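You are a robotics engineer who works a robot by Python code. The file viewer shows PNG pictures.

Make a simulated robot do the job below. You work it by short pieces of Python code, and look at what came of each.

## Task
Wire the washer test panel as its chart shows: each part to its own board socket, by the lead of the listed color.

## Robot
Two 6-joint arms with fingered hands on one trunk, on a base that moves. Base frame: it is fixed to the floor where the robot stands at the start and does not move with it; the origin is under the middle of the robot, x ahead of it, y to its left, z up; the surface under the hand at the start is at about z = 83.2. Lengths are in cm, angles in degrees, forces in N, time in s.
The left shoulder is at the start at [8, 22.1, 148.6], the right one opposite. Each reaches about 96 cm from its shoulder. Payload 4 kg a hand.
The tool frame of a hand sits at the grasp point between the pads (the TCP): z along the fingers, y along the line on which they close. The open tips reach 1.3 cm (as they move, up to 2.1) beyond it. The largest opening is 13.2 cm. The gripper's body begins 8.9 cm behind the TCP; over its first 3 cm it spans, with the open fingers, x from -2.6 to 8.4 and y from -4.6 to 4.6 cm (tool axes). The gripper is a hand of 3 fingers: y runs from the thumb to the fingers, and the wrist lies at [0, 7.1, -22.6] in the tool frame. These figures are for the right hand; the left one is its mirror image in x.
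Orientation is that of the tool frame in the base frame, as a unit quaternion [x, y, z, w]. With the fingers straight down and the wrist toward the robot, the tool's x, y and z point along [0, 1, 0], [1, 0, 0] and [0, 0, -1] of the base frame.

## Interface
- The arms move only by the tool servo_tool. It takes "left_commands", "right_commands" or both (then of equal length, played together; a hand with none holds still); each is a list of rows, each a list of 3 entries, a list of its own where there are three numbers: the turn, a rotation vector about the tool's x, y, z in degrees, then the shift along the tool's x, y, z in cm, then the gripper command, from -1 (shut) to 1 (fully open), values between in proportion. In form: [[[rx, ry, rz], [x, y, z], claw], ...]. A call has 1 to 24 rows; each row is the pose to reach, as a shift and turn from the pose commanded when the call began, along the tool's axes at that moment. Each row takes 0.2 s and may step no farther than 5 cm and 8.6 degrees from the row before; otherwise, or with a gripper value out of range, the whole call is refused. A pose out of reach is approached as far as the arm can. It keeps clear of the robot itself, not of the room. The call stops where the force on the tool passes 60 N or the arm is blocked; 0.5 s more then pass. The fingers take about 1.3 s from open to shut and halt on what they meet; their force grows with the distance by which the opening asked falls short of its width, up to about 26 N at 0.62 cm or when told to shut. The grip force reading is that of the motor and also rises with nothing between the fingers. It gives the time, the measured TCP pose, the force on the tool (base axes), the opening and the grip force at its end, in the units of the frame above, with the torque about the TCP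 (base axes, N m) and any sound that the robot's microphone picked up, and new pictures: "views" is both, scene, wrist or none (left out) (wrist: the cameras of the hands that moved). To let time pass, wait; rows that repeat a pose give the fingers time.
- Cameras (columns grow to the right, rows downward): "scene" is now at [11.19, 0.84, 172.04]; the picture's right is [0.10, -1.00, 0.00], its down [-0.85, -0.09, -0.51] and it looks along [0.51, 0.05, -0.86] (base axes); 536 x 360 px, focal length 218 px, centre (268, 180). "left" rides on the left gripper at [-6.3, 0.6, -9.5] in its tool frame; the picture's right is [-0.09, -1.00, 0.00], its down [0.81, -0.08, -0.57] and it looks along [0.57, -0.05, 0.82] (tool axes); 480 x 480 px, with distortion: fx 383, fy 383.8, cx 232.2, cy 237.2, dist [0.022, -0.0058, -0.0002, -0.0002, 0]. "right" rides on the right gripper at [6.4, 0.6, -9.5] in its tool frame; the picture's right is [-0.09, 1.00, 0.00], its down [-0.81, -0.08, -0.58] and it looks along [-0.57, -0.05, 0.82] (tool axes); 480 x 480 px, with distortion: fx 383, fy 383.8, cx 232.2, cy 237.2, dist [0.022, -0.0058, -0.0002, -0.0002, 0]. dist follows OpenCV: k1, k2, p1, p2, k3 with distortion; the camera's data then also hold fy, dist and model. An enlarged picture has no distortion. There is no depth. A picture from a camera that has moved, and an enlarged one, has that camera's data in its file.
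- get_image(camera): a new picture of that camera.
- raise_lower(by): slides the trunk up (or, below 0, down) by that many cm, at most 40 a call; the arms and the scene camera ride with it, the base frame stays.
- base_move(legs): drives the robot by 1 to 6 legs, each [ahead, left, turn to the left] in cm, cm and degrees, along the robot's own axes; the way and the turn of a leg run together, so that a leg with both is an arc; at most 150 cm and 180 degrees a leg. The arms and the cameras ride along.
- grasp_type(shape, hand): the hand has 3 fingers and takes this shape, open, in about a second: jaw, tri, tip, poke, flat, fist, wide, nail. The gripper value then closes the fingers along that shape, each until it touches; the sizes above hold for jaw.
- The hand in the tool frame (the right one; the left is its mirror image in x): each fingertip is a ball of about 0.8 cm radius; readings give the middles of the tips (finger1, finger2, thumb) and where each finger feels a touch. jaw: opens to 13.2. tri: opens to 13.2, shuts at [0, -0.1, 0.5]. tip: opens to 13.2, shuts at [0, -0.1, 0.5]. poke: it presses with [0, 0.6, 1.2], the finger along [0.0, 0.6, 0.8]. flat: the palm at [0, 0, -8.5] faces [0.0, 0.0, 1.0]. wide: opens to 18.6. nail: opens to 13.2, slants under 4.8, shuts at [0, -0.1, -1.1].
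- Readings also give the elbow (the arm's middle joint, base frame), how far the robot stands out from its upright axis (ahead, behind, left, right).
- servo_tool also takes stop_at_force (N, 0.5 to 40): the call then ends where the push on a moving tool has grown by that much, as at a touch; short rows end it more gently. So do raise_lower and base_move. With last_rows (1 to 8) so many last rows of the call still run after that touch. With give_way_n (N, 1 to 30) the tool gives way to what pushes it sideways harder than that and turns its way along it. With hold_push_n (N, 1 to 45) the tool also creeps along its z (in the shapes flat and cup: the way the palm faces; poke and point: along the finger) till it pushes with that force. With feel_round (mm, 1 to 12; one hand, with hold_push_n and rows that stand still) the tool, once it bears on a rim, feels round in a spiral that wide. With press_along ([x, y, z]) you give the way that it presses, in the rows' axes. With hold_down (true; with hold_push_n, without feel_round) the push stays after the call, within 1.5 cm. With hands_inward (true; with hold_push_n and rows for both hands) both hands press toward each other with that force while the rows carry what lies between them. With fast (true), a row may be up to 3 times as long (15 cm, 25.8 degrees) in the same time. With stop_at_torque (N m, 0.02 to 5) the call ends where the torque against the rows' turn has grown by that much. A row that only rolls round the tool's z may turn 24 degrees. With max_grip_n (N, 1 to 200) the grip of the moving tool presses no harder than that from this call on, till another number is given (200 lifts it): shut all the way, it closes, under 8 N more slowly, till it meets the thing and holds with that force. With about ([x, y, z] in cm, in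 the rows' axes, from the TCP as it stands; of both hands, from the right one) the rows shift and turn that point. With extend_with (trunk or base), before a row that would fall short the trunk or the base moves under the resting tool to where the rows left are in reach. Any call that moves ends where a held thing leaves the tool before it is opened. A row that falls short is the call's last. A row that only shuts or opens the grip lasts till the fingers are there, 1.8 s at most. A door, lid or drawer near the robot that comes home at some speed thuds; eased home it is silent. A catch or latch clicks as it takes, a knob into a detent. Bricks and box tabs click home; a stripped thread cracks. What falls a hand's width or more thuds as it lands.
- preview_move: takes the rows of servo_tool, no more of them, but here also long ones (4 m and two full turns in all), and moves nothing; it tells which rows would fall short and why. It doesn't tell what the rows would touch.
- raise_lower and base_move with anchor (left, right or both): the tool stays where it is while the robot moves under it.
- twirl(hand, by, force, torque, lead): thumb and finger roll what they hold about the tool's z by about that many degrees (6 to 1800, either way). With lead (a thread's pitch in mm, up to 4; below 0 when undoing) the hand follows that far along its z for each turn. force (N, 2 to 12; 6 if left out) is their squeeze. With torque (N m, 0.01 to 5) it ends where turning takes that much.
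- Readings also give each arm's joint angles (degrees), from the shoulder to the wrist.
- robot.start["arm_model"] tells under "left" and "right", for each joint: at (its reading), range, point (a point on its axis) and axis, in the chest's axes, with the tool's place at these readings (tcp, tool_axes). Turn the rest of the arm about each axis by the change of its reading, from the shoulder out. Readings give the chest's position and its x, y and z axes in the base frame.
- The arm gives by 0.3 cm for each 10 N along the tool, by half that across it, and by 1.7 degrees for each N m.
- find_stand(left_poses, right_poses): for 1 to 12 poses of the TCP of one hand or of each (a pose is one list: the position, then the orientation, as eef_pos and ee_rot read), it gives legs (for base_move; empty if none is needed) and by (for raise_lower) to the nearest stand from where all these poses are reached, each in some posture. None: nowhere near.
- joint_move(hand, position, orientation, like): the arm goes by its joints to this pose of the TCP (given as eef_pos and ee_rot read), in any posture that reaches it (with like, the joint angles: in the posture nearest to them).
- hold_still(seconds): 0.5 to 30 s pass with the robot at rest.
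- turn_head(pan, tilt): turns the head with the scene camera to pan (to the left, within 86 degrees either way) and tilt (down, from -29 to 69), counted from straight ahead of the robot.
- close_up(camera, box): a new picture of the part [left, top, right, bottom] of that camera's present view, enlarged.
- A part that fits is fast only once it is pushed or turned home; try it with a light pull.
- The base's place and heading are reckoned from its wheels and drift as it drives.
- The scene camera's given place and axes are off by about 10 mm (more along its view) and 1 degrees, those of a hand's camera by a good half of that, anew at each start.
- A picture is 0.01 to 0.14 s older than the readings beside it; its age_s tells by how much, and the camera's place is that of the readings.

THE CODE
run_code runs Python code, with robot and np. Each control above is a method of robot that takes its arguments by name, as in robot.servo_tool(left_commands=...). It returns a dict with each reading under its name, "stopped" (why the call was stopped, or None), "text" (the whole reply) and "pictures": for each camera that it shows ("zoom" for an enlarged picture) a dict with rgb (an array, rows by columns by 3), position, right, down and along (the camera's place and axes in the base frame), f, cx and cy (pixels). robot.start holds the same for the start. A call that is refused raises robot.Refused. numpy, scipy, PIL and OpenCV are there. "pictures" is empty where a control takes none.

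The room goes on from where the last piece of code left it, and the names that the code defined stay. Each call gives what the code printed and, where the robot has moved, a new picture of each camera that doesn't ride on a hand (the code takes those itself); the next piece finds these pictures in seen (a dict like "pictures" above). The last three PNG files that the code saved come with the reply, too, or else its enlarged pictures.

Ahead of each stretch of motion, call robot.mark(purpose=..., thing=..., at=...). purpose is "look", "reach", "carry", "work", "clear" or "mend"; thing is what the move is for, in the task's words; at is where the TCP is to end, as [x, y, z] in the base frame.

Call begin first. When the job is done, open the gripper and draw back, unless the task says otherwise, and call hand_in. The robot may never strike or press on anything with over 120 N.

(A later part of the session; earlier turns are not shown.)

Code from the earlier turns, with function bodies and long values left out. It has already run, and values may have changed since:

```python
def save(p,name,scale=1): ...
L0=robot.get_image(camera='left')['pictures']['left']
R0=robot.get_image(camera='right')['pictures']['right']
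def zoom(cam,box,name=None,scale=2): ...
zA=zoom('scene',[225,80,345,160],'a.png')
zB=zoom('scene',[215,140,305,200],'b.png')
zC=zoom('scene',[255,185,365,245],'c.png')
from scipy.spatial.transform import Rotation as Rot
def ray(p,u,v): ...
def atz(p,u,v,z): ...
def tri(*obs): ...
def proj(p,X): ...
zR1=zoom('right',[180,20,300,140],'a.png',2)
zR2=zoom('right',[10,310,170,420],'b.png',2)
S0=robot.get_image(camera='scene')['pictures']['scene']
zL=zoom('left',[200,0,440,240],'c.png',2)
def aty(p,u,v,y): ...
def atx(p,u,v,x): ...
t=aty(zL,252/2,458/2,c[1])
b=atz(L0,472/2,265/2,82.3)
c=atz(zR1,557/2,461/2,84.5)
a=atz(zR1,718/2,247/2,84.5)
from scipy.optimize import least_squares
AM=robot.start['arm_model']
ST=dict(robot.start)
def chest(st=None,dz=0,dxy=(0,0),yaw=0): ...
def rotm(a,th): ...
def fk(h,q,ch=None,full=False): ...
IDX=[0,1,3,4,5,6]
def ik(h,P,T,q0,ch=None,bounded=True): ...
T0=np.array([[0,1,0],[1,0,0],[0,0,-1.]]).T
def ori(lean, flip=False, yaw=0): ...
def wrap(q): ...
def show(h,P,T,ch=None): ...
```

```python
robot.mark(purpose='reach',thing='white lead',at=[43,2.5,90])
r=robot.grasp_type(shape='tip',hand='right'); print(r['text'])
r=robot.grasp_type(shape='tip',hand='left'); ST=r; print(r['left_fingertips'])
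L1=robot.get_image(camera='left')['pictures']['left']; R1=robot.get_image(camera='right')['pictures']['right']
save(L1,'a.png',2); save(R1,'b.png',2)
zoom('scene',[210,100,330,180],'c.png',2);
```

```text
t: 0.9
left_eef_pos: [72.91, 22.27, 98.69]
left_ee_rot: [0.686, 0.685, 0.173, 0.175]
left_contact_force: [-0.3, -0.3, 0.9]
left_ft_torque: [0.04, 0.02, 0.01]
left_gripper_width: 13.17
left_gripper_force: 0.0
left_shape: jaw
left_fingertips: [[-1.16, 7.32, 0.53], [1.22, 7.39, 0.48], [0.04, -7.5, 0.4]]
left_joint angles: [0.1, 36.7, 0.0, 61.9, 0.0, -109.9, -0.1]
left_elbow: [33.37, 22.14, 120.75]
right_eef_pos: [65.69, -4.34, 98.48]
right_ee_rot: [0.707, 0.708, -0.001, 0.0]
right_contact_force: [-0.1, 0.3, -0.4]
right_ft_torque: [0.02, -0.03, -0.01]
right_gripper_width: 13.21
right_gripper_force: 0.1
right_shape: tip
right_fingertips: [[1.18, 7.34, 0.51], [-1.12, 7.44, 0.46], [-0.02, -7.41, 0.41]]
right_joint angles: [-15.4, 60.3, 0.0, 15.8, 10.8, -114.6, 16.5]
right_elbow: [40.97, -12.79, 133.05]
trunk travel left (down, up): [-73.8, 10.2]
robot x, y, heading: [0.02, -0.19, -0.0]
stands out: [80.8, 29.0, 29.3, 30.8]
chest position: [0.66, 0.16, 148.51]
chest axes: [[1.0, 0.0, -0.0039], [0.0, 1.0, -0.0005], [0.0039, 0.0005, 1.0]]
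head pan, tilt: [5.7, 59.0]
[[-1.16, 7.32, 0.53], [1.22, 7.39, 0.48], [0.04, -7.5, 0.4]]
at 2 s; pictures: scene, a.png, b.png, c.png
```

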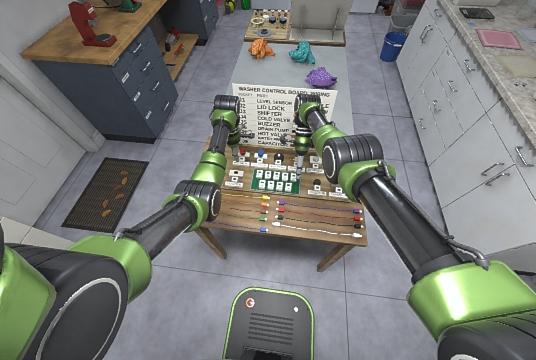

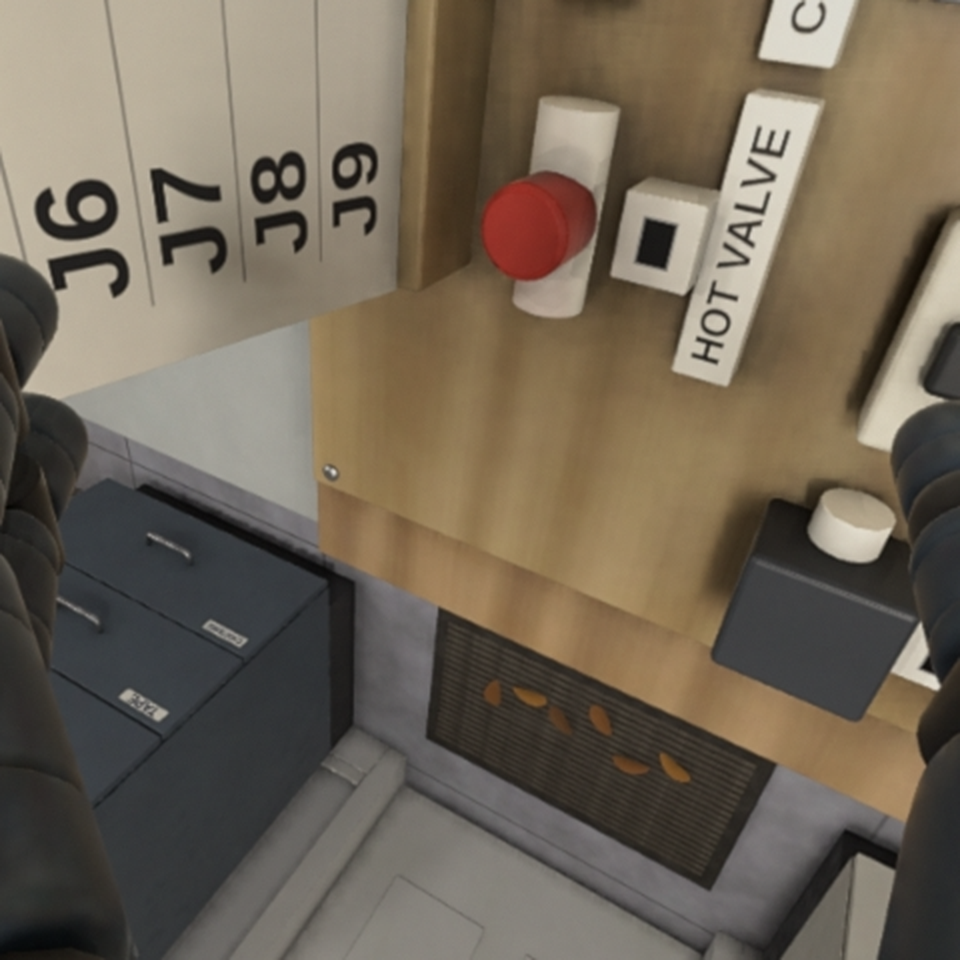

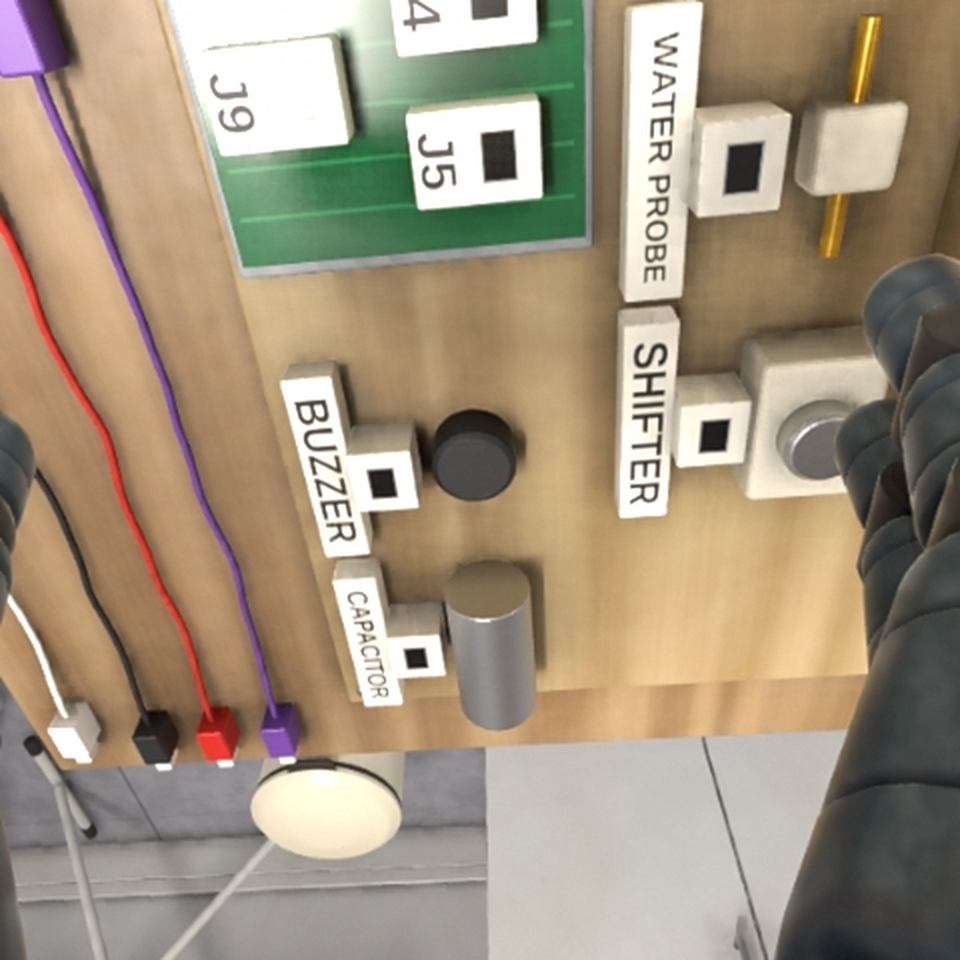

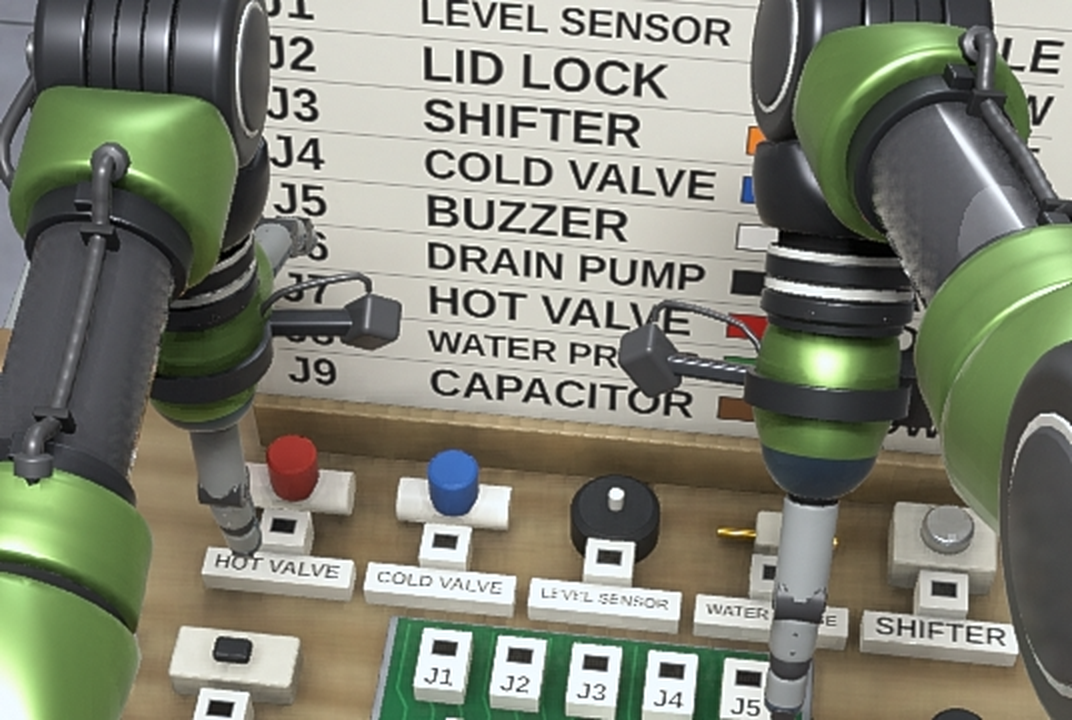

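```python
SOCK=dict(J1=(67.1,12.85),J2=(67.0,8.8),J3=(66.95,4.75),J4=(66.85,0.7),J5=(66.7,-3.3),J6=(61.6,10.95),J7=(61.55,6.9),J8=(61.5,2.9),J9=(61.4,-1.2),
 hot=(74.05,22.7),cold=(74.0,13.6),level=(73.9,4.55),water=(73.75,-4.3),shifter=(73.8,-13.5),lid=(62.15,24.15),drain=(62.3,33.8),buzz=(61.5,-14.5),cap=(61.5,-24.3))
LEADS=dict(white=('J5','buzz'),blue=('cold','J4'),yellow=('lid','J2'),orange=('J3','shifter'),purple=('J1','level'),green=('J8','water'),brown=('J9','cap'),black=('drain','J6'),red=('hot','J7'))
def sols(h,P,T,ch=None):
    q,e=ik(h,np.array(P,float),T,[0,10,0,80,-60,-50,-150],ch,False); q=wrap(q)
    if q[5]>0: q=wrap(q+[0,0,0,0,180,-2*q[5],180])
    q2=wrap(q+[0,0,0,0,180,-2*q[5],180])
    return q,q2,e
for dx,dz in[(0,-8),(0,-14),(6,-4)]:
  ch=chest(dz=dz,dxy=(dx,0)); print('---',dx,dz)
  for h,P,l in [('left',(41,42,81.7),-55),('left',(55,42,81.7),-55),('left',(43,2,81.7),-55),('left',(53,1,81.7),-55),('right',(40,9,81.7),55),('right',(55,9,81.7),55),('right',(41,-31,81.7),55),('right',(52,-32,81.7),55)]:
    q,q2,e=sols(h,P,ori(l,True),ch); print(h,P,np.round(q[IDX]),round(e,1))
  for c,(a,b) in LEADS.items():
    o=[]
    for h,s,l in(('left',a,35),('right',b,-35)):
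        q,q2,e=sols(h,SOCK[s]+(86,),ori(l,True),ch); o.append(f'{s} {np.round(q[IDX])} {np.round(q2[4:])} {e:.1f}')
    print(c,' | '.join(o))
```

```text
--- 0 -8
left (41, 42, 81.7) [   3.  -17.   98.  -61.  -43. -172.] 0.0
left (55, 42, 81.7) [   2.    4.   77.  -61.  -44. -172.] 0.0
left (43, 2, 81.7) [ -54.   18.   59.  -63.  -92. -140.] 0.0
left (53, 1, 81.7) [ -46.   37.   27.  -66.  -80. -132.] 0.0
right (40, 9, 81.7) [ -63.   40.   21.  -59.  -92. -122.] 0.0
right (55, 9, 81.7) [ -51.   48.   12.  -65.  -73. -124.] 4.0
right (41, -31, 81.7) [ -20.  -15.   96.  -65.  -64. -160.] 0.0
right (52, -32, 81.7) [ -13.    1.   81.  -64.  -57. -163.] 0.0
white J5 [ -14.   24.   67.   23.  -44. -163.] [-157.   44.   17.] 0.0 | buzz [  7.  13.  83.  37. -59. 177.] [-143.   59.   -3.] 0.0
blue cold [  4.  37.  45.  42. -47. 169.] [-138.   47.  -11.] 0.0 | J4 [ -11.   23.   68.   26.  -46. -167.] [-154.   46.   13.] 0.0
yellow lid [ 18.  18.  76.  43. -64. 167.] [-137.   64.  -13.] 0.0 | J2 [ -19.   28.   61.   19.  -40. -157.] [-161.   40.   23.] 0.0
orange J3 [  -5.   22.   70.   31.  -49. -173.] [-149.   49.    7.] 0.0 | shifter [  4.  37.  46.  42. -47. 169.] [-138.   47.  -11.] 0.0
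purple J1 [  4.  22.  69.  37. -54. 177.] [-143.   54.   -3.] 0.0 | level [ -13.   41.   38.   31.  -34. -172.] [-149.   34.    8.] 0.0
green J8 [  -8.   13.   82.   27.  -51. -168.] [-153.   51.   12.] 0.0 | water [ -5.  36.  46.  36. -41. 179.] [-144.   41.   -1.] 0.0
brown J9 [ -13.   14.   81.   23.  -48. -162.] [-157.   48.   18.] 0.0 | cap [ 18.  17.  78.  43. -65. 166.] [-137.   65.  -14.] 0.0
black drain [ 28.  24.  66.  47. -69. 156.] [-133.   69.  -24.] 0.0 | J6 [ -23.   20.   73.   13.  -43. -149.] [-167.   43.   31.] 0.0
red hot [ 13.  41.  38.  48. -50. 158.] [-132.   50.  -22.] 0.0 | J7 [ -19.   17.   77.   17.  -45. -154.] [-163.   45.   26.] 0.0
--- 0 -14
left (41, 42, 81.7) [  3. -19. 110. -53. -48. 176.] 0.0
left (55, 42, 81.7) [  2.   3.  89. -53. -50. 176.] 0.0
left (43, 2, 81.7) [ -54.   15.   73.  -64.  -97. -151.] 0.0
left (53, 1, 81.7) [ -46.   29.   52.  -64.  -87. -148.] 0.0
right (40, 9, 81.7) [ -63.   30.   50.  -61. -101. -139.] 0.0
right (55, 9, 81.7) [ -51.   52.   12.  -64.  -80. -129.] 1.9
right (41, -31, 81.7) [ -20.  -16.  108.  -61.  -68. -169.] 0.0
right (52, -32, 81.7) [ -13.   -1.   93.  -59.  -62. -174.] 0.0
white J5 [ -14.   24.   77.   20.  -53. -158.] [-160.   53.   22.] 0.0 | buzz [   7.   14.   92.   34.  -67. -176.] [-146.   67.    4.] 0.0
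blue cold [  4.  35.  59.  36. -56. 178.] [-144.   56.   -2.] 0.0 | J4 [ -11.   23.   78.   23.  -55. -161.] [-157.   55.   19.] 0.0
yellow lid [ 18.  18.  86.  40. -72. 174.] [-140.   72.   -6.] 0.0 | J2 [ -19.   27.   72.   16.  -50. -153.] [-164.   50.   27.] 0.0
orange J3 [  -5.   22.   79.   27.  -58. -167.] [-153.   58.   13.] 0.0 | shifter [  4.  35.  60.  36. -56. 179.] [-144.   56.   -1.] 0.0
purple J1 [   4.   22.   79.   33.  -62. -176.] [-147.   62.    4.] 0.0 | level [ -13.   38.   54.   24.  -45. -163.] [-156.   45.   17.] 0.0
green J8 [  -8.   14.   91.   24.  -60. -163.] [-156.   60.   17.] 0.0 | water [  -5.   35.   60.   30.  -51. -172.] [-150.   51.    8.] 0.0
brown J9 [ -13.   15.   90.   20.  -58. -158.] [-160.   58.   22.] 0.0 | cap [ 18.  17.  87.  40. -72. 173.] [-140.   72.   -7.] 0.0
black drain [ 28.  24.  76.  45. -76. 164.] [-135.   76.  -16.] 0.0 | J6 [ -23.   20.   83.   11.  -53. -146.] [-169.   53.   34.] 0.0
red hot [ 13.  38.  54.  42. -59. 169.] [-138.   59.  -11.] 0.0 | J7 [ -19.   18.   86.   15.  -55. -151.] [-165.   55.   29.] 0.0
--- 6 -4
left (41, 42, 81.7) [   4.  -24.   96.  -70.  -38. -160.] 0.0
left (55, 42, 81.7) [   2.   -3.   79.  -67.  -41. -164.] 0.0
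left (43, 2, 81.7) [ -61.   15.   57.  -61.  -94. -132.] 0.0
left (53, 1, 81.7) [ -51.   31.   30.  -64.  -82. -128.] 0.0
right (40, 9, 81.7) [ -69.   41.   12.  -55.  -90. -113.] 0.4
right (55, 9, 81.7) [ -55.   44.   12.  -63.  -76. -119.] 3.8
right (41, -31, 81.7) [ -26.  -21.   94.  -69.  -65. -149.] 0.0
right (52, -32, 81.7) [ -15.   -6.   82.  -68.  -57. -155.] 0.0
white J5 [ -15.   15.   74.   23.  -41. -162.] [-157.   41.   18.] 0.0 | buzz [  8.   4.  88.  39. -56. 173.] [-141.   56.   -7.] 0.0
blue cold [  5.  25.  58.  42. -48. 170.] [-138.   48.  -10.] 0.0 | J4 [ -12.   14.   75.   26.  -43. -166.] [-154.   43.   14.] 0.0
yellow lid [ 20.   9.  82.  45. -63. 162.] [-135.   63.  -18.] 0.0 | J2 [ -21.   18.   69.   17.  -38. -154.] [-163.   38.   26.] 0.0
orange J3 [  -6.   13.   77.   31.  -46. -174.] [-149.   46.    6.] 0.0 | shifter [  5.  25.  59.  42. -48. 170.] [-138.   48.  -10.] 0.0
purple J1 [  5.  13.  77.  38. -52. 175.] [-142.   52.   -5.] 0.0 | level [ -14.   28.   53.   27.  -35. -168.] [-153.   35.   12.] 0.0
green J8 [  -9.    4.   87.   27.  -47. -169.] [-153.   47.   11.] 0.0 | water [  -5.   25.   59.   35.  -42. -179.] [-145.   42.    1.] 0.0
brown J9 [ -15.    5.   86.   22.  -44. -162.] [-158.   44.   18.] 0.0 | cap [ 21.   8.  83.  45. -64. 162.] [-135.   64.  -18.] 0.0
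black drain [ 31.  16.  72.  49. -70. 152.] [-131.   70.  -28.] 0.0 | J6 [ -26.   11.   79.   10.  -39. -145.] [-170.   39.   35.] 0.0
red hot [ 14.  29.  52.  47. -53. 159.] [-133.   53.  -21.] 0.0 | J7 [ -22.    8.   82.   15.  -41. -152.] [-165.   41.   28.] 0.0
at 2 s; pictures: none, as the robot has not moved
```

```python
for dx,dz in[(0,-20),(0,-26),(0,-32),(0,-40)]:
  ch=chest(dz=dz,dxy=(dx,0)); print('---',dx,dz)
  for h,P,l in [('left',(41,42,81.7),-55),('left',(55,42,81.7),-55),('left',(43,2,81.7),-55),('left',(53,1,81.7),-55),('right',(40,9,81.7),55),('right',(55,9,81.7),55),('right',(41,-31,81.7),55),('right',(52,-32,81.7),55)]:
    q,q2,e=sols(h,P,ori(l,True),ch); print(h,P,np.round(q[IDX]),round(e,1))
  for c,(a,b) in LEADS.items():
    o=[]
    for h,s,l in(('left',a,35),('right',b,-35)):
        q,q2,e=sols(h,SOCK[s]+(86,),ori(l,True),ch); o.append(f'{s} {np.round(q[IDX])} {e:.1f}')
    print(c,' | '.join(o))
```

```text
--- 0 -20
left (41, 42, 81.7) [  3. -19. 120. -47. -55. 167.] 0.0
left (55, 42, 81.7) [  2.   3.  99. -47. -56. 167.] 0.0
left (43, 2, 81.7) [ -54.   15.   84.  -65. -101. -160.] 0.0
left (53, 1, 81.7) [ -46.   27.   66.  -64.  -92. -158.] 0.0
right (40, 9, 81.7) [ -63.   28.   64.  -63. -107. -150.] 0.0
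right (55, 9, 81.7) [ -51.   53.   18.  -64.  -87. -137.] 0.0
right (41, -31, 81.7) [ -20.  -16.  118.  -58.  -73. -178.] 0.0
right (52, -32, 81.7) [-13.  -0. 103. -55. -68. 177.] 0.0
white J5 [ -14.   26.   84.   18.  -62. -155.] 0.0 | buzz [   7.   16.   99.   32.  -74. -171.] 0.0
blue cold [   4.   35.   68.   33.  -64. -175.] 0.0 | J4 [ -11.   25.   86.   20.  -63. -157.] 0.0
yellow lid [ 18.  20.  93.  39. -79. 180.] 0.0 | J2 [ -19.   28.   80.   14.  -59. -150.] 0.0
orange J3 [  -5.   24.   87.   25.  -66. -163.] 0.0 | shifter [   4.   35.   69.   33.  -64. -175.] 0.0
purple J1 [   4.   24.   87.   31.  -70. -171.] 0.0 | level [ -13.   38.   64.   20.  -54. -159.] 0.0
green J8 [  -8.   16.   99.   22.  -68. -158.] 0.0 | water [  -5.   35.   69.   27.  -60. -167.] 0.0
brown J9 [ -13.   17.   97.   18.  -66. -154.] 0.0 | cap [ 18.  19.  94.  39. -79. 180.] 0.0
black drain [ 28.  26.  84.  44. -82. 171.] 0.0 | J6 [ -23.   22.   90.   10.  -62. -144.] 0.0
red hot [ 13.  38.  63.  38. -67. 176.] 0.0 | J7 [ -19.   20.   94.   13.  -64. -148.] 0.0
--- 0 -26
left (41, 42, 81.7) [  3. -17. 129. -42. -62. 158.] 0.0
left (55, 42, 81.7) [  2.   4. 107. -43. -63. 159.] 0.0
left (43, 2, 81.7) [ -54.   16.   92.  -67. -105. -169.] 0.0
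left (53, 1, 81.7) [ -46.   27.   75.  -65.  -96. -167.] 0.0
right (40, 9, 81.7) [ -63.   28.   74.  -66. -111. -159.] 0.0
right (55, 9, 81.7) [ -51.   45.   44.  -64.  -95. -153.] 0.0
right (41, -31, 81.7) [-20. -14. 126. -56. -79. 173.] 0.0
right (52, -32, 81.7) [-13.   1. 111. -52. -74. 168.] 0.0
white J5 [ -14.   28.   90.   17.  -70. -152.] 0.0 | buzz [   7.   20.  104.   31.  -82. -166.] 0.0
blue cold [   4.   38.   75.   31.  -71. -170.] 0.0 | J4 [ -11.   28.   91.   19.  -72. -154.] 0.0
yellow lid [  18.   23.   99.   38.  -86. -175.] 0.0 | J2 [ -19.   31.   86.   13.  -67. -147.] 0.0
orange J3 [  -5.   27.   93.   23.  -74. -159.] 0.0 | shifter [   4.   37.   75.   31.  -71. -170.] 0.0
purple J1 [   4.   27.   93.   30.  -77. -166.] 0.0 | level [ -13.   40.   71.   19.  -63. -155.] 0.0
green J8 [  -8.   20.  104.   21.  -77. -155.] 0.0 | water [  -5.   37.   75.   25.  -67. -162.] 0.0
brown J9 [ -13.   21.  103.   17.  -75. -151.] 0.0 | cap [  18.   23.  100.   38.  -86. -175.] 0.0
black drain [ 28.  29.  90.  43. -89. 177.] 0.0 | J6 [ -23.   25.   96.    9.  -71. -143.] 0.0
red hot [  13.   40.   70.   37.  -74. -178.] 0.0 | J7 [ -19.   23.   99.   12.  -73. -146.] 0.0
--- 0 -32
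left (41, 42, 81.7) [  3. -13. 136. -39. -71. 150.] 0.0
left (55, 42, 81.7) [  2.   8. 114. -40. -71. 152.] 0.0
left (43, 2, 81.7) [ -54.   19.   99.  -70. -109. -178.] 0.0
left (53, 1, 81.7) [ -46.   29.   82.  -66. -100. -175.] 0.0
right (40, 9, 81.7) [ -63.   30.   81.  -70. -114. -168.] 0.0
right (55, 9, 81.7) [ -51.   45.   55.  -65.  -99. -162.] 0.0
right (41, -31, 81.7) [-20. -11. 134. -54. -85. 163.] 0.0
right (52, -32, 81.7) [-13.   5. 118. -50. -80. 160.] 0.0
white J5 [ -14.   33.   94.   16.  -78. -149.] 0.0 | buzz [   7.   24.  108.   31.  -90. -161.] 0.0
blue cold [   4.   41.   79.   30.  -78. -166.] 0.0 | J4 [ -11.   32.   95.   19.  -79. -152.] 0.0
yellow lid [  18.   28.  103.   38.  -92. -169.] 0.0 | J2 [ -19.   35.   90.   12.  -75. -146.] 0.0
orange J3 [  -5.   31.   97.   23.  -81. -156.] 0.0 | shifter [   4.   41.   80.   30.  -78. -166.] 0.0
purple J1 [   4.   31.   97.   29.  -84. -162.] 0.0 | level [ -13.   43.   75.   18.  -70. -152.] 0.0
green J8 [  -8.   25.  108.   20.  -85. -152.] 0.0 | water [  -5.   41.   80.   24.  -74. -159.] 0.0
brown J9 [ -13.   25.  107.   17.  -83. -149.] 0.0 | cap [  18.   27.  104.   38.  -93. -169.] 0.0
black drain [  28.   33.   94.   44.  -95. -178.] 0.0 | J6 [ -23.   29.  100.    9.  -79. -141.] 0.0
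red hot [  13.   43.   75.   35.  -80. -174.] 0.0 | J7 [ -19.   27.  103.   12.  -81. -144.] 0.0
--- 0 -40
left (41, 42, 81.7) [  3.  -4. 144. -37. -84. 139.] 0.0
left (55, 42, 81.7) [  2.  14. 121. -38. -81. 143.] 0.0
left (43, 2, 81.7) [ -54.   24.  105.  -74. -112.  170.] 0.0
left (53, 1, 81.7) [ -46.   34.   89.  -68. -104.  175.] 0.0
right (40, 9, 81.7) [ -63.   34.   88.  -75. -118. -180.] 0.0
right (55, 9, 81.7) [ -51.   47.   63.  -67. -104. -173.] 0.0
right (41, -31, 81.7) [-20.  -2. 142. -54. -95. 150.] 0.0
right (52, -32, 81.7) [-13.  12. 124. -49. -89. 150.] 0.0
white J5 [ -14.   40.   97.   16.  -88. -147.] 0.0 | buzz [   7.   33.  111.   31.  -99. -156.] 0.0
blue cold [   4.   47.   82.   29.  -86. -162.] 0.0 | J4 [ -11.   39.   98.   18.  -89. -148.] 0.0
yellow lid [  18.   36.  106.   39. -101. -163.] 0.0 | J2 [ -19.   42.   93.   12.  -85. -143.] 0.0
orange J3 [  -5.   38.  100.   22.  -91. -152.] 0.0 | shifter [   4.   47.   83.   29.  -86. -161.] 0.0
purple J1 [   4.   39.   99.   29.  -93. -157.] 0.0 | level [ -13.   49.   78.   17.  -79. -150.] 0.0
green J8 [  -8.   33.  111.   20.  -96. -148.] 0.0 | water [  -5.   47.   83.   23.  -83. -155.] 0.0
brown J9 [ -13.   34.  110.   17.  -94. -145.] 0.0 | cap [  18.   35.  107.   39. -102. -163.] 0.0
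black drain [  28.   40.   97.   45. -102. -171.] 0.0 | J6 [ -23.   37.  103.    9.  -89. -140.] 0.0
red hot [  13.   49.   78.   35.  -88. -168.] 0.0 | J7 [ -19.   35.  106.   12.  -91. -142.] 0.0
at 2 s; pictures: none, as the robot has not moved
```

```python
from scipy.spatial.transform import Slerp
def pose(h,st=None):
    st=st or ST
    return np.array(st[h+'_eef_pos'],float),Rot.from_quat(st[h+'_ee_rot']).as_matrix()
def gval(w): return float(np.clip(w/6.6-1,-1,1))
def mkrows(h,path):
    P0,T0_=pose(h); out=[]
    for P,T,g in path:
        out.append([np.degrees(Rot.from_matrix(T0_.T@T).as_rotvec()).tolist(),(T0_.T@(P-P0)).tolist(),float(g)])
    return out
def steps(h,path):
    P,T=pose(h);m=[0,0]
    for p,t,g in path:
        m=[max(m[0],np.linalg.norm(p-P)),max(m[1],np.degrees(np.linalg.norm(Rot.from_matrix(T.T@t).as_rotvec())))];P,T=p,t
    return np.round(m,1)
def brief(r,hs=('left','right')):
    print('t',r['t'],'stopped:',r['stopped'])
    for h in hs:
        print(' ',h,r[h+'_eef_pos'],'F',r[h+'_contact_force'],'w',r[h+'_gripper_width'],'gf',r[h+'_gripper_force'],'q',r[h+'_joint angles'])
    known=('t:','left_eef','left_ee_rot','left_contact','left_ft','left_gripper','left_shape','left_fingertips','left_joint','left_elbow','right_eef','right_ee_rot','right_contact','right_ft','right_gripper','right_shape','right_fingertips','right_joint','right_elbow','trunk travel','robot x','stands out','chest','head pan')
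    for l in r['text'].split('\n'):
        if l.strip() and not l.startswith(known): print('  >',l)
def run(L=None,R=None,quiet=False,**kw):
    global ST
    n=len(L or R)
    for i in range(0,n,24):
        a={}
        if L: a['left_commands']=mkrows('left',L[i:i+24])
        if R: a['right_commands']=mkrows('right',R[i:i+24])
        r=robot.servo_tool(**a,**kw); ST=r
        if r['stopped']: break
    if not quiet: brief(r,[h for h,p in(('left',L),('right',R)) if p])
    return r
def spheres(h,P,T,w,q=None,ch=None):
    sx=1 if h=='right' else -1
    S=[((0,w/2+.8,.5),1.6),((0,-w/2-.8,.5),1.0),((0,max(3.2,w/3+1.5),-4.5),2.2),((0,-max(3.2,w/3+1.5),-4.5),1.4),((0,0,-11.5),4.2),((0,1.5,-15),4.3),((sx*7,0.6,-10.3),1.9),((sx*4.5,0.6,-11.5),1.2),((0,7.1,-22.6),6.0)]
    out=[(P+T@np.array(c),r) for c,r in S]
    if q is not None:
        _,_,pts,_=fk(h,q,ch,True)
        for s in (0,.25,.5,.75): out.append((pts[3]+(pts[5]-pts[3])*s,5.5 if s<.3 else 4.5))
    return out
def mind(A,B): return min(np.linalg.norm(a-b)-ra-rb for a,ra in A for b,rb in B)
def chartd(S): return min((81.9+(c[2]-86.1)*np.tan(np.radians(14))-c[0])*.97-r for c,r in S)
for dx in (-6,0,4):
  for dz in (-16,-20,-24):
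    ch=chest(dz=dz,dxy=(dx,0))
    print(dx,dz,[ (int(sols('left',P,ori(l,True),ch)[0][6]),int(sols('left',P,ori(l,True),ch)[0][5]),int(sols('left',P,ori(l,True),ch)[0][3])) for P,l in [((41,16.5,81.7),-55),((55,16.5,81.7),-55),((41,16.5,92),-55),((41,16.5,92),0),((55,12,95),35),((61.5,11.5,86),35),((74,7,86),35),((74,7,94),35)]])
print('mat',atz(S0,110,231,0),atz(S0,62,227,0))
```

```text
-6 -16 [(-164, -84, 92), (-162, -73, 66), (-179, -92, 107), (-172, -91, 130), (-164, -79, 105), (-172, -63, 81), (178, -44, 35), (-171, -57, 51)]
-6 -20 [(-170, -87, 99), (-168, -76, 73), (174, -95, 112), (-173, -98, 133), (-161, -85, 108), (-169, -68, 86), (-175, -51, 44), (-168, -62, 56)]
-6 -24 [(-176, -90, 104), (-174, -79, 80), (168, -98, 116), (-174, -106, 136), (-158, -90, 110), (-166, -73, 90), (-171, -57, 51), (-165, -66, 59)]
0 -16 [(-162, -90, 100), (-164, -78, 79), (-177, -97, 115), (-170, -91, 139), (-162, -83, 116), (-170, -67, 94), (-172, -55, 62), (-166, -65, 72)]
0 -20 [(-168, -93, 106), (-170, -81, 86), (175, -100, 120), (-171, -100, 143), (-159, -88, 119), (-167, -72, 99), (-169, -60, 68), (-163, -70, 76)]
0 -24 [(-174, -96, 112), (-176, -84, 91), (169, -103, 124), (-173, -109, 146), (-156, -94, 122), (-164, -78, 103), (-166, -65, 72), (-161, -75, 79)]
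4 -16 [(-160, -94, 104), (-164, -81, 86), (-176, -101, 119), (-168, -91, 145), (-162, -84, 123), (-170, -69, 102), (-169, -59, 74), (-163, -69, 83)]
4 -20 [(-166, -97, 110), (-170, -84, 93), (177, -104, 124), (-170, -100, 149), (-158, -90, 126), (-166, -74, 107), (-166, -64, 79), (-161, -74, 87)]
4 -24 [(-172, -100, 116), (-176, -87, 98), (169, -107, 128), (-172, -110, 152), (-155, -97, 129), (-163, -80, 111), (-163, -69, 83), (-158, -79, 89)]
mat [ 53.1  132.96   0.  ] [ 52.42 173.39   0.  ]
at 2 s; pictures: none, as the robot has not moved
```

```python
def jpath(h,qs,n,w0,w1,ch=None):
    qs=np.array(qs,float); out=[];Q=[]
    for i in range(1,n+1):
        s=i/n*(len(qs)-1);k=min(int(s),len(qs)-2);q=qs[k]+(qs[k+1]-qs[k])*(s-k)
        P,T=fk(h,q,ch);out.append((P,T,gval(w0+(w1-w0)*min(1,1.3*i/n))));Q.append(q)
    return out,Q
ch1=chest(dz=-12,dxy=(2,-14))
qLf=sols('left',(43,0,93),ori(-20,True),ch1)[0]; qRf=sols('right',(42,-31,98),ori(-5,True),ch1)[0]
print(qLf,qRf)
qL0=np.array(ST['left_joint angles']);qR0=np.array(ST['right_joint angles'])
qLm=qL0+(qLf-qL0)*.4; qRm=qR0+(qRf-qR0)*.4
pL,QL=jpath('left',[qL0,qLm],10,13.2,2.6);pR,QR=jpath('right',[qR0,qRm],10,13.2,2.6)
for a,b,qa,qb in zip(pL,pR,QL,QR):
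    A=spheres('left',a[0],a[1],(a[2]+1)*6.6,qa);B=spheres('right',b[0],b[1],(b[2]+1)*6.6,qb)
    print(a[0],b[0],round(mind(A,B),1),round(chartd(A),1),round(chartd(B),1))
print(steps('left',pL),steps('right',pR))
print(robot.preview_move(left_commands=mkrows('left',pL),right_commands=mkrows('right',pR))['text'])
```

```text
[ -31.57   -6.51    0.    129.36  -34.08  -92.6  -166.81] [  -6.96   -8.49    0.    143.69   -0.67  -94.95 -171.52]
[72.21 20.26 98.88] [66.39 -3.4  98.14] 7.5 5.8 9.8
[71.72 18.38 98.86] [67.17 -2.54 97.76] 6.6 7.0 9.8
[71.03 16.56 98.86] [67.71 -1.76 97.58] 6.0 8.4 10.2
[70.15 14.82 98.87] [67.99 -1.08 97.57] 5.9 10.0 10.8
[69.09 13.18 98.88] [68.02 -0.51 97.72] 6.2 11.7 11.6
[67.88 11.67 98.89] [67.78 -0.06 97.98] 4.6 13.5 12.7
[66.52 10.29 98.89] [67.29  0.26 98.34] 3.3 15.3 14.0
[65.04  9.07 98.89] [66.57  0.43 98.77] 2.4 17.2 15.3
[63.46  8.02 98.89] [65.62  0.46 99.24] 1.5 18.9 16.6
[61.8   7.16 98.89] [64.46  0.34 99.74] 1.3 20.8 18.1
[2.1 7.8] [1.3 8.2]
every row is in reach
left fingertips at the last pose, as now bent (base frame): [[61.5, 0.1, 102.0], [63.8, 0.7, 102.5], [60.9, 13.3, 95.0]]
right fingertips at the last pose, as now bent (base frame): [[65.3, 5.9, 104.7], [67.6, 5.2, 104.3], [61.6, -4.6, 94.8]]
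at 2 s; pictures: scene
```

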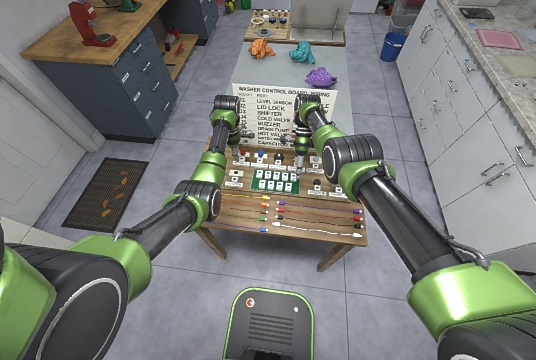

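```python
from scipy.interpolate import PchipInterpolator, CubicSpline
def ikpos(h,P,q,ch):
    q=np.array(q,float)
    def f(x):
        q[[0,1,3]]=x; return fk(h,q,ch)[0]-P
    s=least_squares(f,q[[0,1,3]].copy(),method='lm',xtol=1e-6); q[[0,1,3]]=s.x
    return q
def curq(h):
    P,T=pose(h); return ik(h,P,T,ST[h+'_joint angles'],None,False)[0]
def wpath(h,wps,n,ts=None):
    # wps: (P, wrist joints(3), width), after the present pose; straight hand paths with wrist joints blended
    ch=chest();q=curq(h);P0,_=pose(h)
    X=np.array([np.r_[P0,q[4:],GW[h]]]+[np.r_[p,w,g] for p,w,g in wps],float)
    ts=np.linspace(0,1,len(X)) if ts is None else np.r_[0,ts]
    F=PchipInterpolator(ts,X) if len(X)>2 else (lambda s:X[0]+(X[1]-X[0])*s)
    out=[];Q=[]
    for i in range(1,n+1):
        x=F(i/n);q=q.copy();q[4:]=x[3:6];q=ikpos(h,x[:3],q,ch);P,T=fk(h,q,ch);out.append((P,T,gval(x[6])));Q.append(q)
    return out,Q
GW=dict(left=13.2,right=13.2)
def check(pL,QL,pR,QR,verbose=False):
    m=[]
    for a,b,qa,qb in zip(pL,pR,QL,QR):
        A=spheres('left',a[0],a[1],(a[2]+1)*6.6,qa);B=spheres('right',b[0],b[1],(b[2]+1)*6.6,qb)
        m.append([mind(A,B),chartd(A),chartd(B),min(c[2]-r for c,r in A),min(c[2]-r for c,r in B),np.linalg.norm(a[0]-b[0])])
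        if verbose: print(a[0],np.round(qa[IDX]),b[0],np.round(qb[IDX]),np.round(m[-1],1))
    m=np.array(m);print('min hands,chartL,chartR,zL,zR',np.round(m.min(0)[:5],1),'max span',round(m[:,5].max(),1),'steps',steps('left',pL),steps('right',pR))
    for h,Q in(('left',QL),('right',QR)): Q=np.array(Q)[:,IDX];print(h,'q',np.round(Q.min(0)),np.round(Q.max(0)))
pL,QL=wpath('left',[((58,21,102),[-15,-100,-70],2.6)],11)
pR,QR=wpath('right',[((56,-14,103),[3,-105,-60],2.6)],11)
check(pL,QL,pR,QR)
robot.mark(purpose='reach',thing='white lead',at=[43,2.5,83])
if max(steps('left',pL)[1],steps('right',pR)[1])<8.5:
    r=run(pL,pR); GW=dict(left=2.6,right=2.6); print(r['left_fingertips'],r['right_fingertips'])
    L2=robot.get_image(camera='left')['pictures']['left']; R2=robot.get_image(camera='right')['pictures']['right']
    save(L2,'a.png',2); save(R2,'b.png',2)
    zoom('scene',[205,80,375,195],'c.png',2);
```

```text
min hands,chartL,chartR,zL,zR [10.6  6.6 11.2 93.8 96.6] max span 35.1 steps [1.4 7.6] [1.3 5.8]
left q [   0.    6.   71.  -15. -108.  -70.] [   2.   31.  110.   -1. -100.   -7.]
right q [ -14.   65.  -24.    3. -112.  -60.] [   1.   76.    6.   10. -105.    9.]
t 3.7 stopped: None
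  left [69.91, 21.84, 99.41] F [-0.2, -0.8, 0.3] w 11.3 gf 0.0 q [0.5, 26.1, 0.0, 79.5, -2.8, -108.4, -12.5]
  right [64.97, -5.04, 98.97] F [0.4, 0.0, 0.1] w 11.36 gf 0.2 q [-14.2, 67.6, 0.0, 0.7, 9.8, -109.2, 9.0]
  > right hand out of reach, approached as far as the arm can: row 2 (row 2: joint 3 at its end (1 is at the shoulder); short by 1.5 cm and 6.0 degrees)
  > left joints allow a turn about the tool's z of: [150.0, -180.0]
  > right joints allow a turn about the tool's z of: [0.0, -20.0]
[[-1.16, 6.36, 0.61], [1.17, 6.38, 0.53], [0.06, -6.55, 0.39]] [[1.18, 6.41, 0.59], [-1.25, 6.4, 0.62], [-0.01, -6.52, 0.4]]
at 4 s; pictures: scene, a.png, b.png, c.png
```

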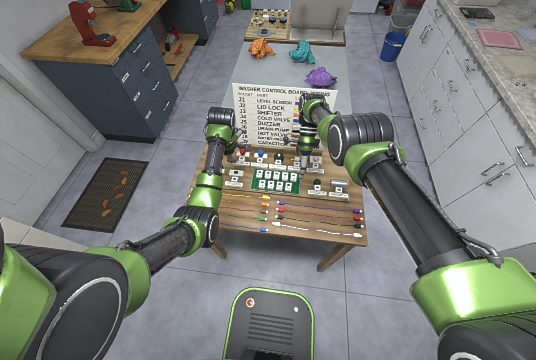

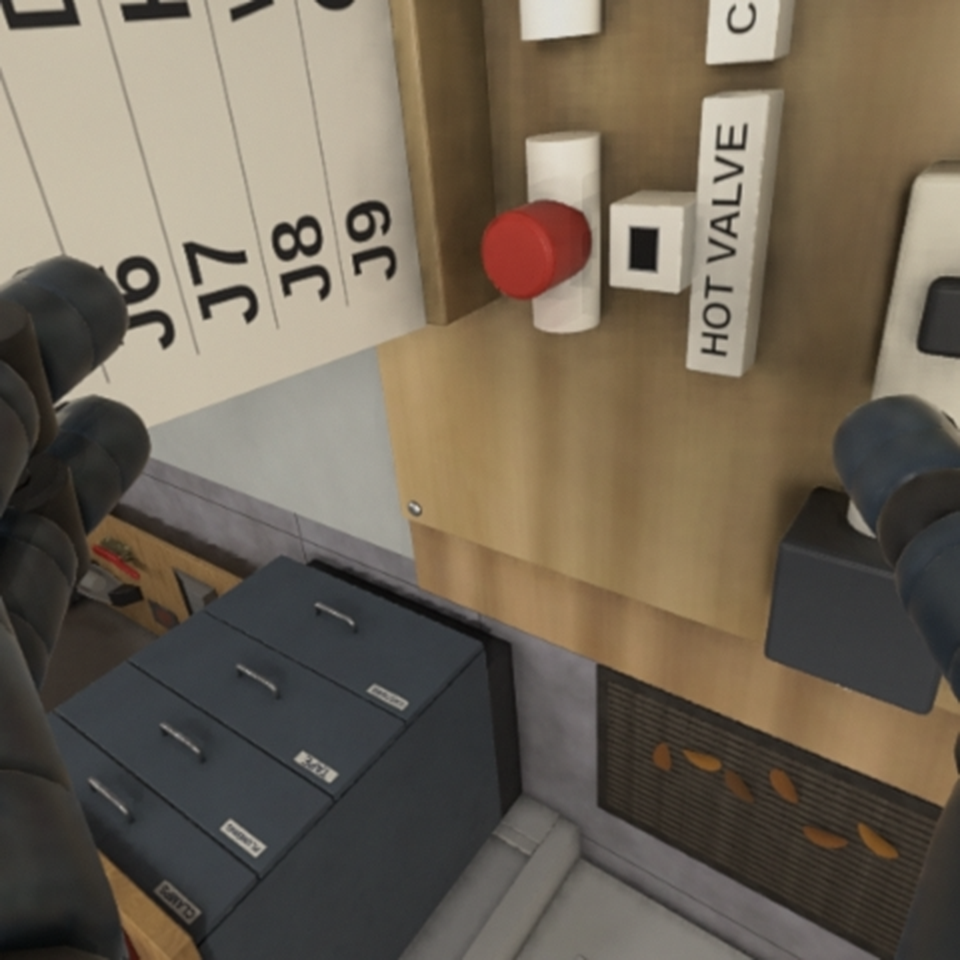

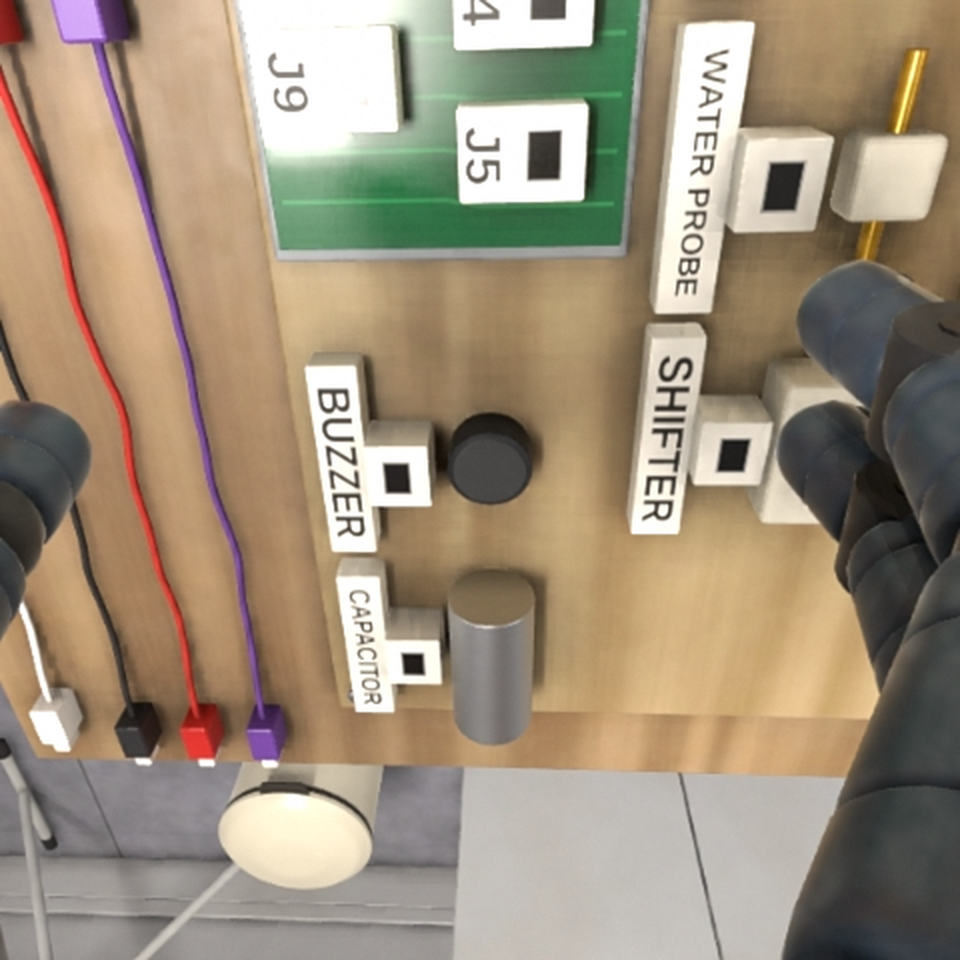

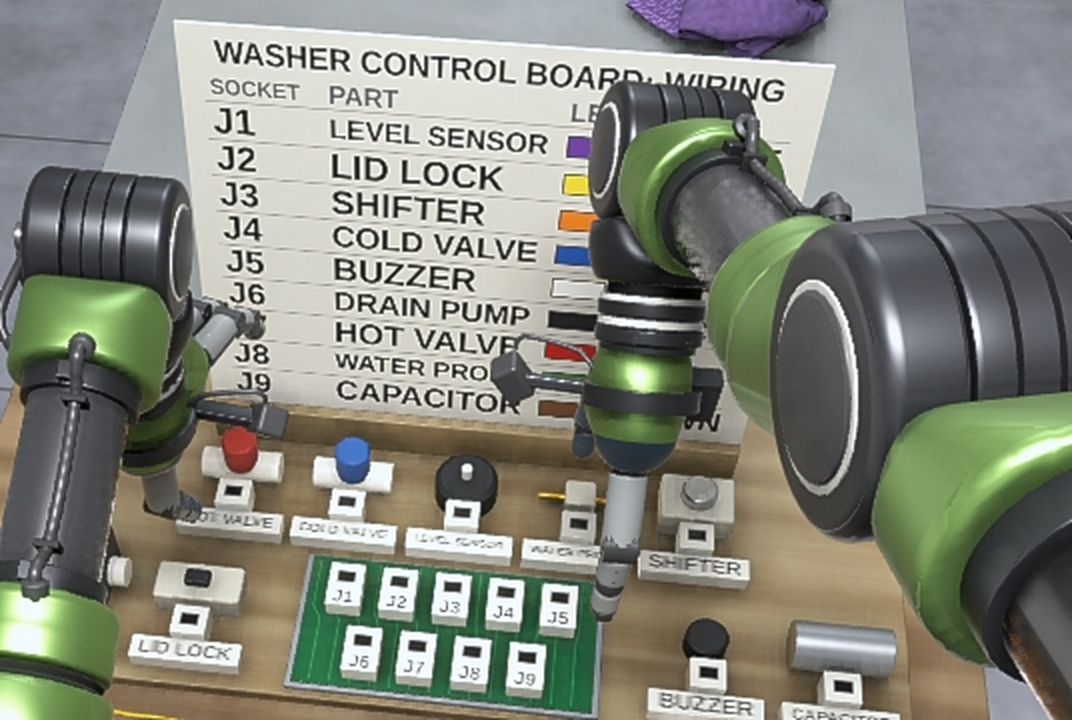

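```python
GW=dict(left=11.3,right=11.3)
def ikpos(h,P,q,ch):
    q=np.array(q,float)
    def f(x):
        q[[0,1,3]]=x; return fk(h,q,ch)[0]-P
    x0=q[[0,1,3]].copy(); x0[2]=np.clip(x0[2],20,146)
    s=least_squares(f,x0,bounds=([-107,-66,14],[107,124,147]),xtol=1e-6); q[[0,1,3]]=s.x
    if np.linalg.norm(s.fun)>.3: print('ikpos short',h,P,np.linalg.norm(s.fun))
    return q
def preview(L=None,R=None):
    a={}
    if L: a['left_commands']=mkrows('left',L[:24])
    if R: a['right_commands']=mkrows('right',R[:24])
    t=robot.preview_move(**a)['text']; ok=t.startswith('every row is in reach')
    if not ok: print(t)
    return ok
pL,QL=wpath('left',[((58,21,102),[-15,-100,-70],2.6)],10)
qR=np.array(ST['right_joint angles']);qRm=ikpos('right',np.array([56,-16,103.]),[0,10,0,100,3,-105,-50],chest());print(qRm)
pR,QR=jpath('right',[qR,qRm],10,11.3,2.6)
check(pL,QL,pR,QR,True);print(preview(pL,pR))
```

```text
[   2.33    2.46    0.    113.9     3.   -105.    -50.  ]
[68.72 21.76 99.67] [   1.   23.   84.   -4. -107.  -18.] [66.94 -5.76 97.22] [ -13.   61.   12.    9. -109.    3.] [13.3 10.6  9.9 94.6 95.3 27.7]
[67.53 21.67 99.93] [   1.   21.   88.   -5. -107.  -24.] [68.49 -6.59 95.79] [ -11.   55.   23.    8. -108.   -3.] [16.  12.4  8.8 95.  93.4 28.6]
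[ 66.34  21.59 100.19] [   1.   18.   91.   -6. -106.  -30.] [69.33 -7.63 94.9 ] [  -9.   48.   35.    8. -108.   -9.] [18.7 14.1  8.5 95.5 92.1 29.8]
[ 65.15  21.5  100.45] [   2.   16.   95.   -8. -105.  -36.] [69.43 -8.81 94.54] [  -8.   42.   46.    7. -108.  -15.] [21.2 15.8  9.1 96.  91.5 31.2]
[ 63.95  21.42 100.7 ] [   2.   14.   98.   -9. -104.  -41.] [ 68.8  -10.08  94.71] [  -6.   35.   57.    6. -107.  -20.] [23.3 17.4 10.4 96.6 91.6 32.4]
[ 62.76  21.34 100.96] [   2.   12.  101.  -10. -103.  -47.] [ 67.47 -11.39  95.4 ] [  -4.   29.   69.    6. -107.  -26.] [25.2 19.  12.5 97.2 92.3 33.5]
[ 61.57  21.25 101.22] [   2.   10.  103.  -11. -102.  -53.] [ 65.47 -12.68  96.59] [  -3.   22.   80.    5. -106.  -32.] [27.4 20.6 15.3 97.8 93.6 34.5]
[ 60.38  21.17 101.48] [   2.    9.  106.  -13. -102.  -59.] [ 62.85 -13.91  98.27] [  -1.   15.   91.    4. -106.  -38.] [28.6 22.1 18.7 98.4 95.5 35.3]
[ 59.19  21.08 101.74] [   2.    7.  108.  -14. -101.  -64.] [ 59.67 -15.03 100.41] [   1.    9.  103.    4. -105.  -44.] [29.5 23.5 22.5 99.  97.5 36.1]
[ 58.  21. 102.] [   2.    6.  110.  -15. -100.  -70.] [ 56. -16. 103.] [   2.    2.  114.    3. -105.  -50.] [ 30.5  25.   26.9  99.5 100.1  37.1]
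min hands,chartL,chartR,zL,zR [13.3 10.6  8.5 94.6 91.5] max span 37.1 steps [1.2 5.9] [4.6 7.7]
left q [   1.    6.   84.  -15. -107.  -70.] [   2.   23.  110.   -4. -100.  -18.]
right q [ -13.    2.   12.    3. -109.  -50.] [   2.   61.  114.    9. -105.    3.]
right hand would fall short: row 2, 3, 4, 5, 6, 7, 8, 9, 10 (row 2: joint 3 at its end (1 is at the shoulder); short by 1.0 cm and 4.0 degrees; another posture of the arm reaches the last pose; with extend_with the robot looks for a place from which the rows are in reach)
left fingertips at the last pose, as now bent (base frame): [[58.5, 15.0, 104.4], [60.6, 15.9, 105.2], [57.1, 26.4, 98.4]]
right fingertips at the last pose, as now bent (base frame): [[57.4, -11.7, 107.3], [59.1, -13.2, 107.6], [53.5, -19.6, 97.8]]
False
at 4 s; pictures: scene
```

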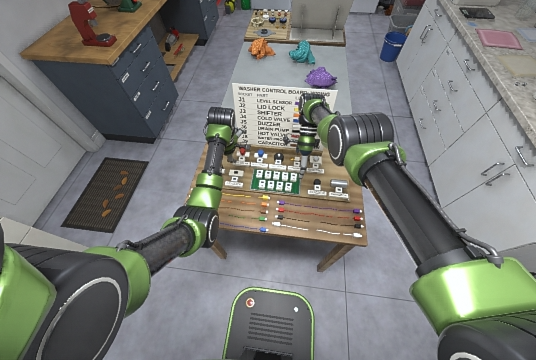

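```python
def jmove(h,P,T,like):
    global ST
    r=robot.joint_move(hand=h,position=[float(x) for x in P],orientation=Rot.from_matrix(T).as_quat().tolist(),like=[float(x) for x in like]); ST=r; brief(r,[h]); return r
qRm=ikpos('right',np.array([59,-14,103.]),[0,10,0,100,3,-103,-30],chest());P,T=fk('right',qRm)
robot.mark(purpose='reach',thing='white lead',at=[41.5,-30.4,83])
jmove('right',P,T,qRm)
pL,QL=wpath('left',[((58,21,102),[-15,-100,-70],2.6)],10)
pR,QR=wpath('right',[((53,-17,103),[3,-101,-80],2.6)],10)
check(pL,QL,pR,QR)
if preview(pL,pR):
    r=run(pL,pR); GW=dict(left=2.6,right=2.6); print(r['left_fingertips'],r['right_fingertips'])
    L3=robot.get_image(camera='left')['pictures']['left']; R3=robot.get_image(camera='right')['pictures']['right']
    save(L3,'a.png',2); save(R3,'b.png',2)
    zoom('scene',[205,80,375,195],'c.png',2);
```

```text
t 8.0 stopped: None
  right [59.05, -14.05, 102.96] F [0.1, 0.0, -0.1] w 11.41 gf 0.2 q [-2.7, 3.8, 0.0, 111.6, 2.8, -103.0, -30.0]
min hands,chartL,chartR,zL,zR [24.1 10.7 23.3 94.6 97. ] max span 38.3 steps [1.2 5.8] [0.7 4.4]
left q [   1.    6.   83.  -15. -107.  -70.] [   2.   24.  110.   -4. -100.  -18.]
right q [  -2.    2.  111.    3. -103.  -80.] [   6.    4.  115.    3. -101.  -35.]
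t 10.6 stopped: None
  left [58.13, 21.19, 102.05] F [-0.1, -0.2, -0.3] w 2.58 gf 0.0 q [1.9, 6.1, 0.0, 110.5, -14.9, -100.0, -70.2]
  right [52.75, -17.15, 102.93] F [0.1, -0.1, 0.3] w 2.45 gf 0.0 q [6.8, 1.1, 0.0, 115.8, 3.5, -101.1, -80.4]
  > left joints allow a turn about the tool's z of: [90.0, -30.0]
  > right joints allow a turn about the tool's z of: [20.0, -80.0]
[[-1.16, 1.83, 0.34], [1.18, 1.73, 0.46], [0.02, -1.61, 0.18]] [[1.17, 1.88, 0.54], [-1.27, 1.93, 0.5], [0.0, -1.84, 0.31]]
at 11 s; pictures: scene, a.png, b.png, c.png
```

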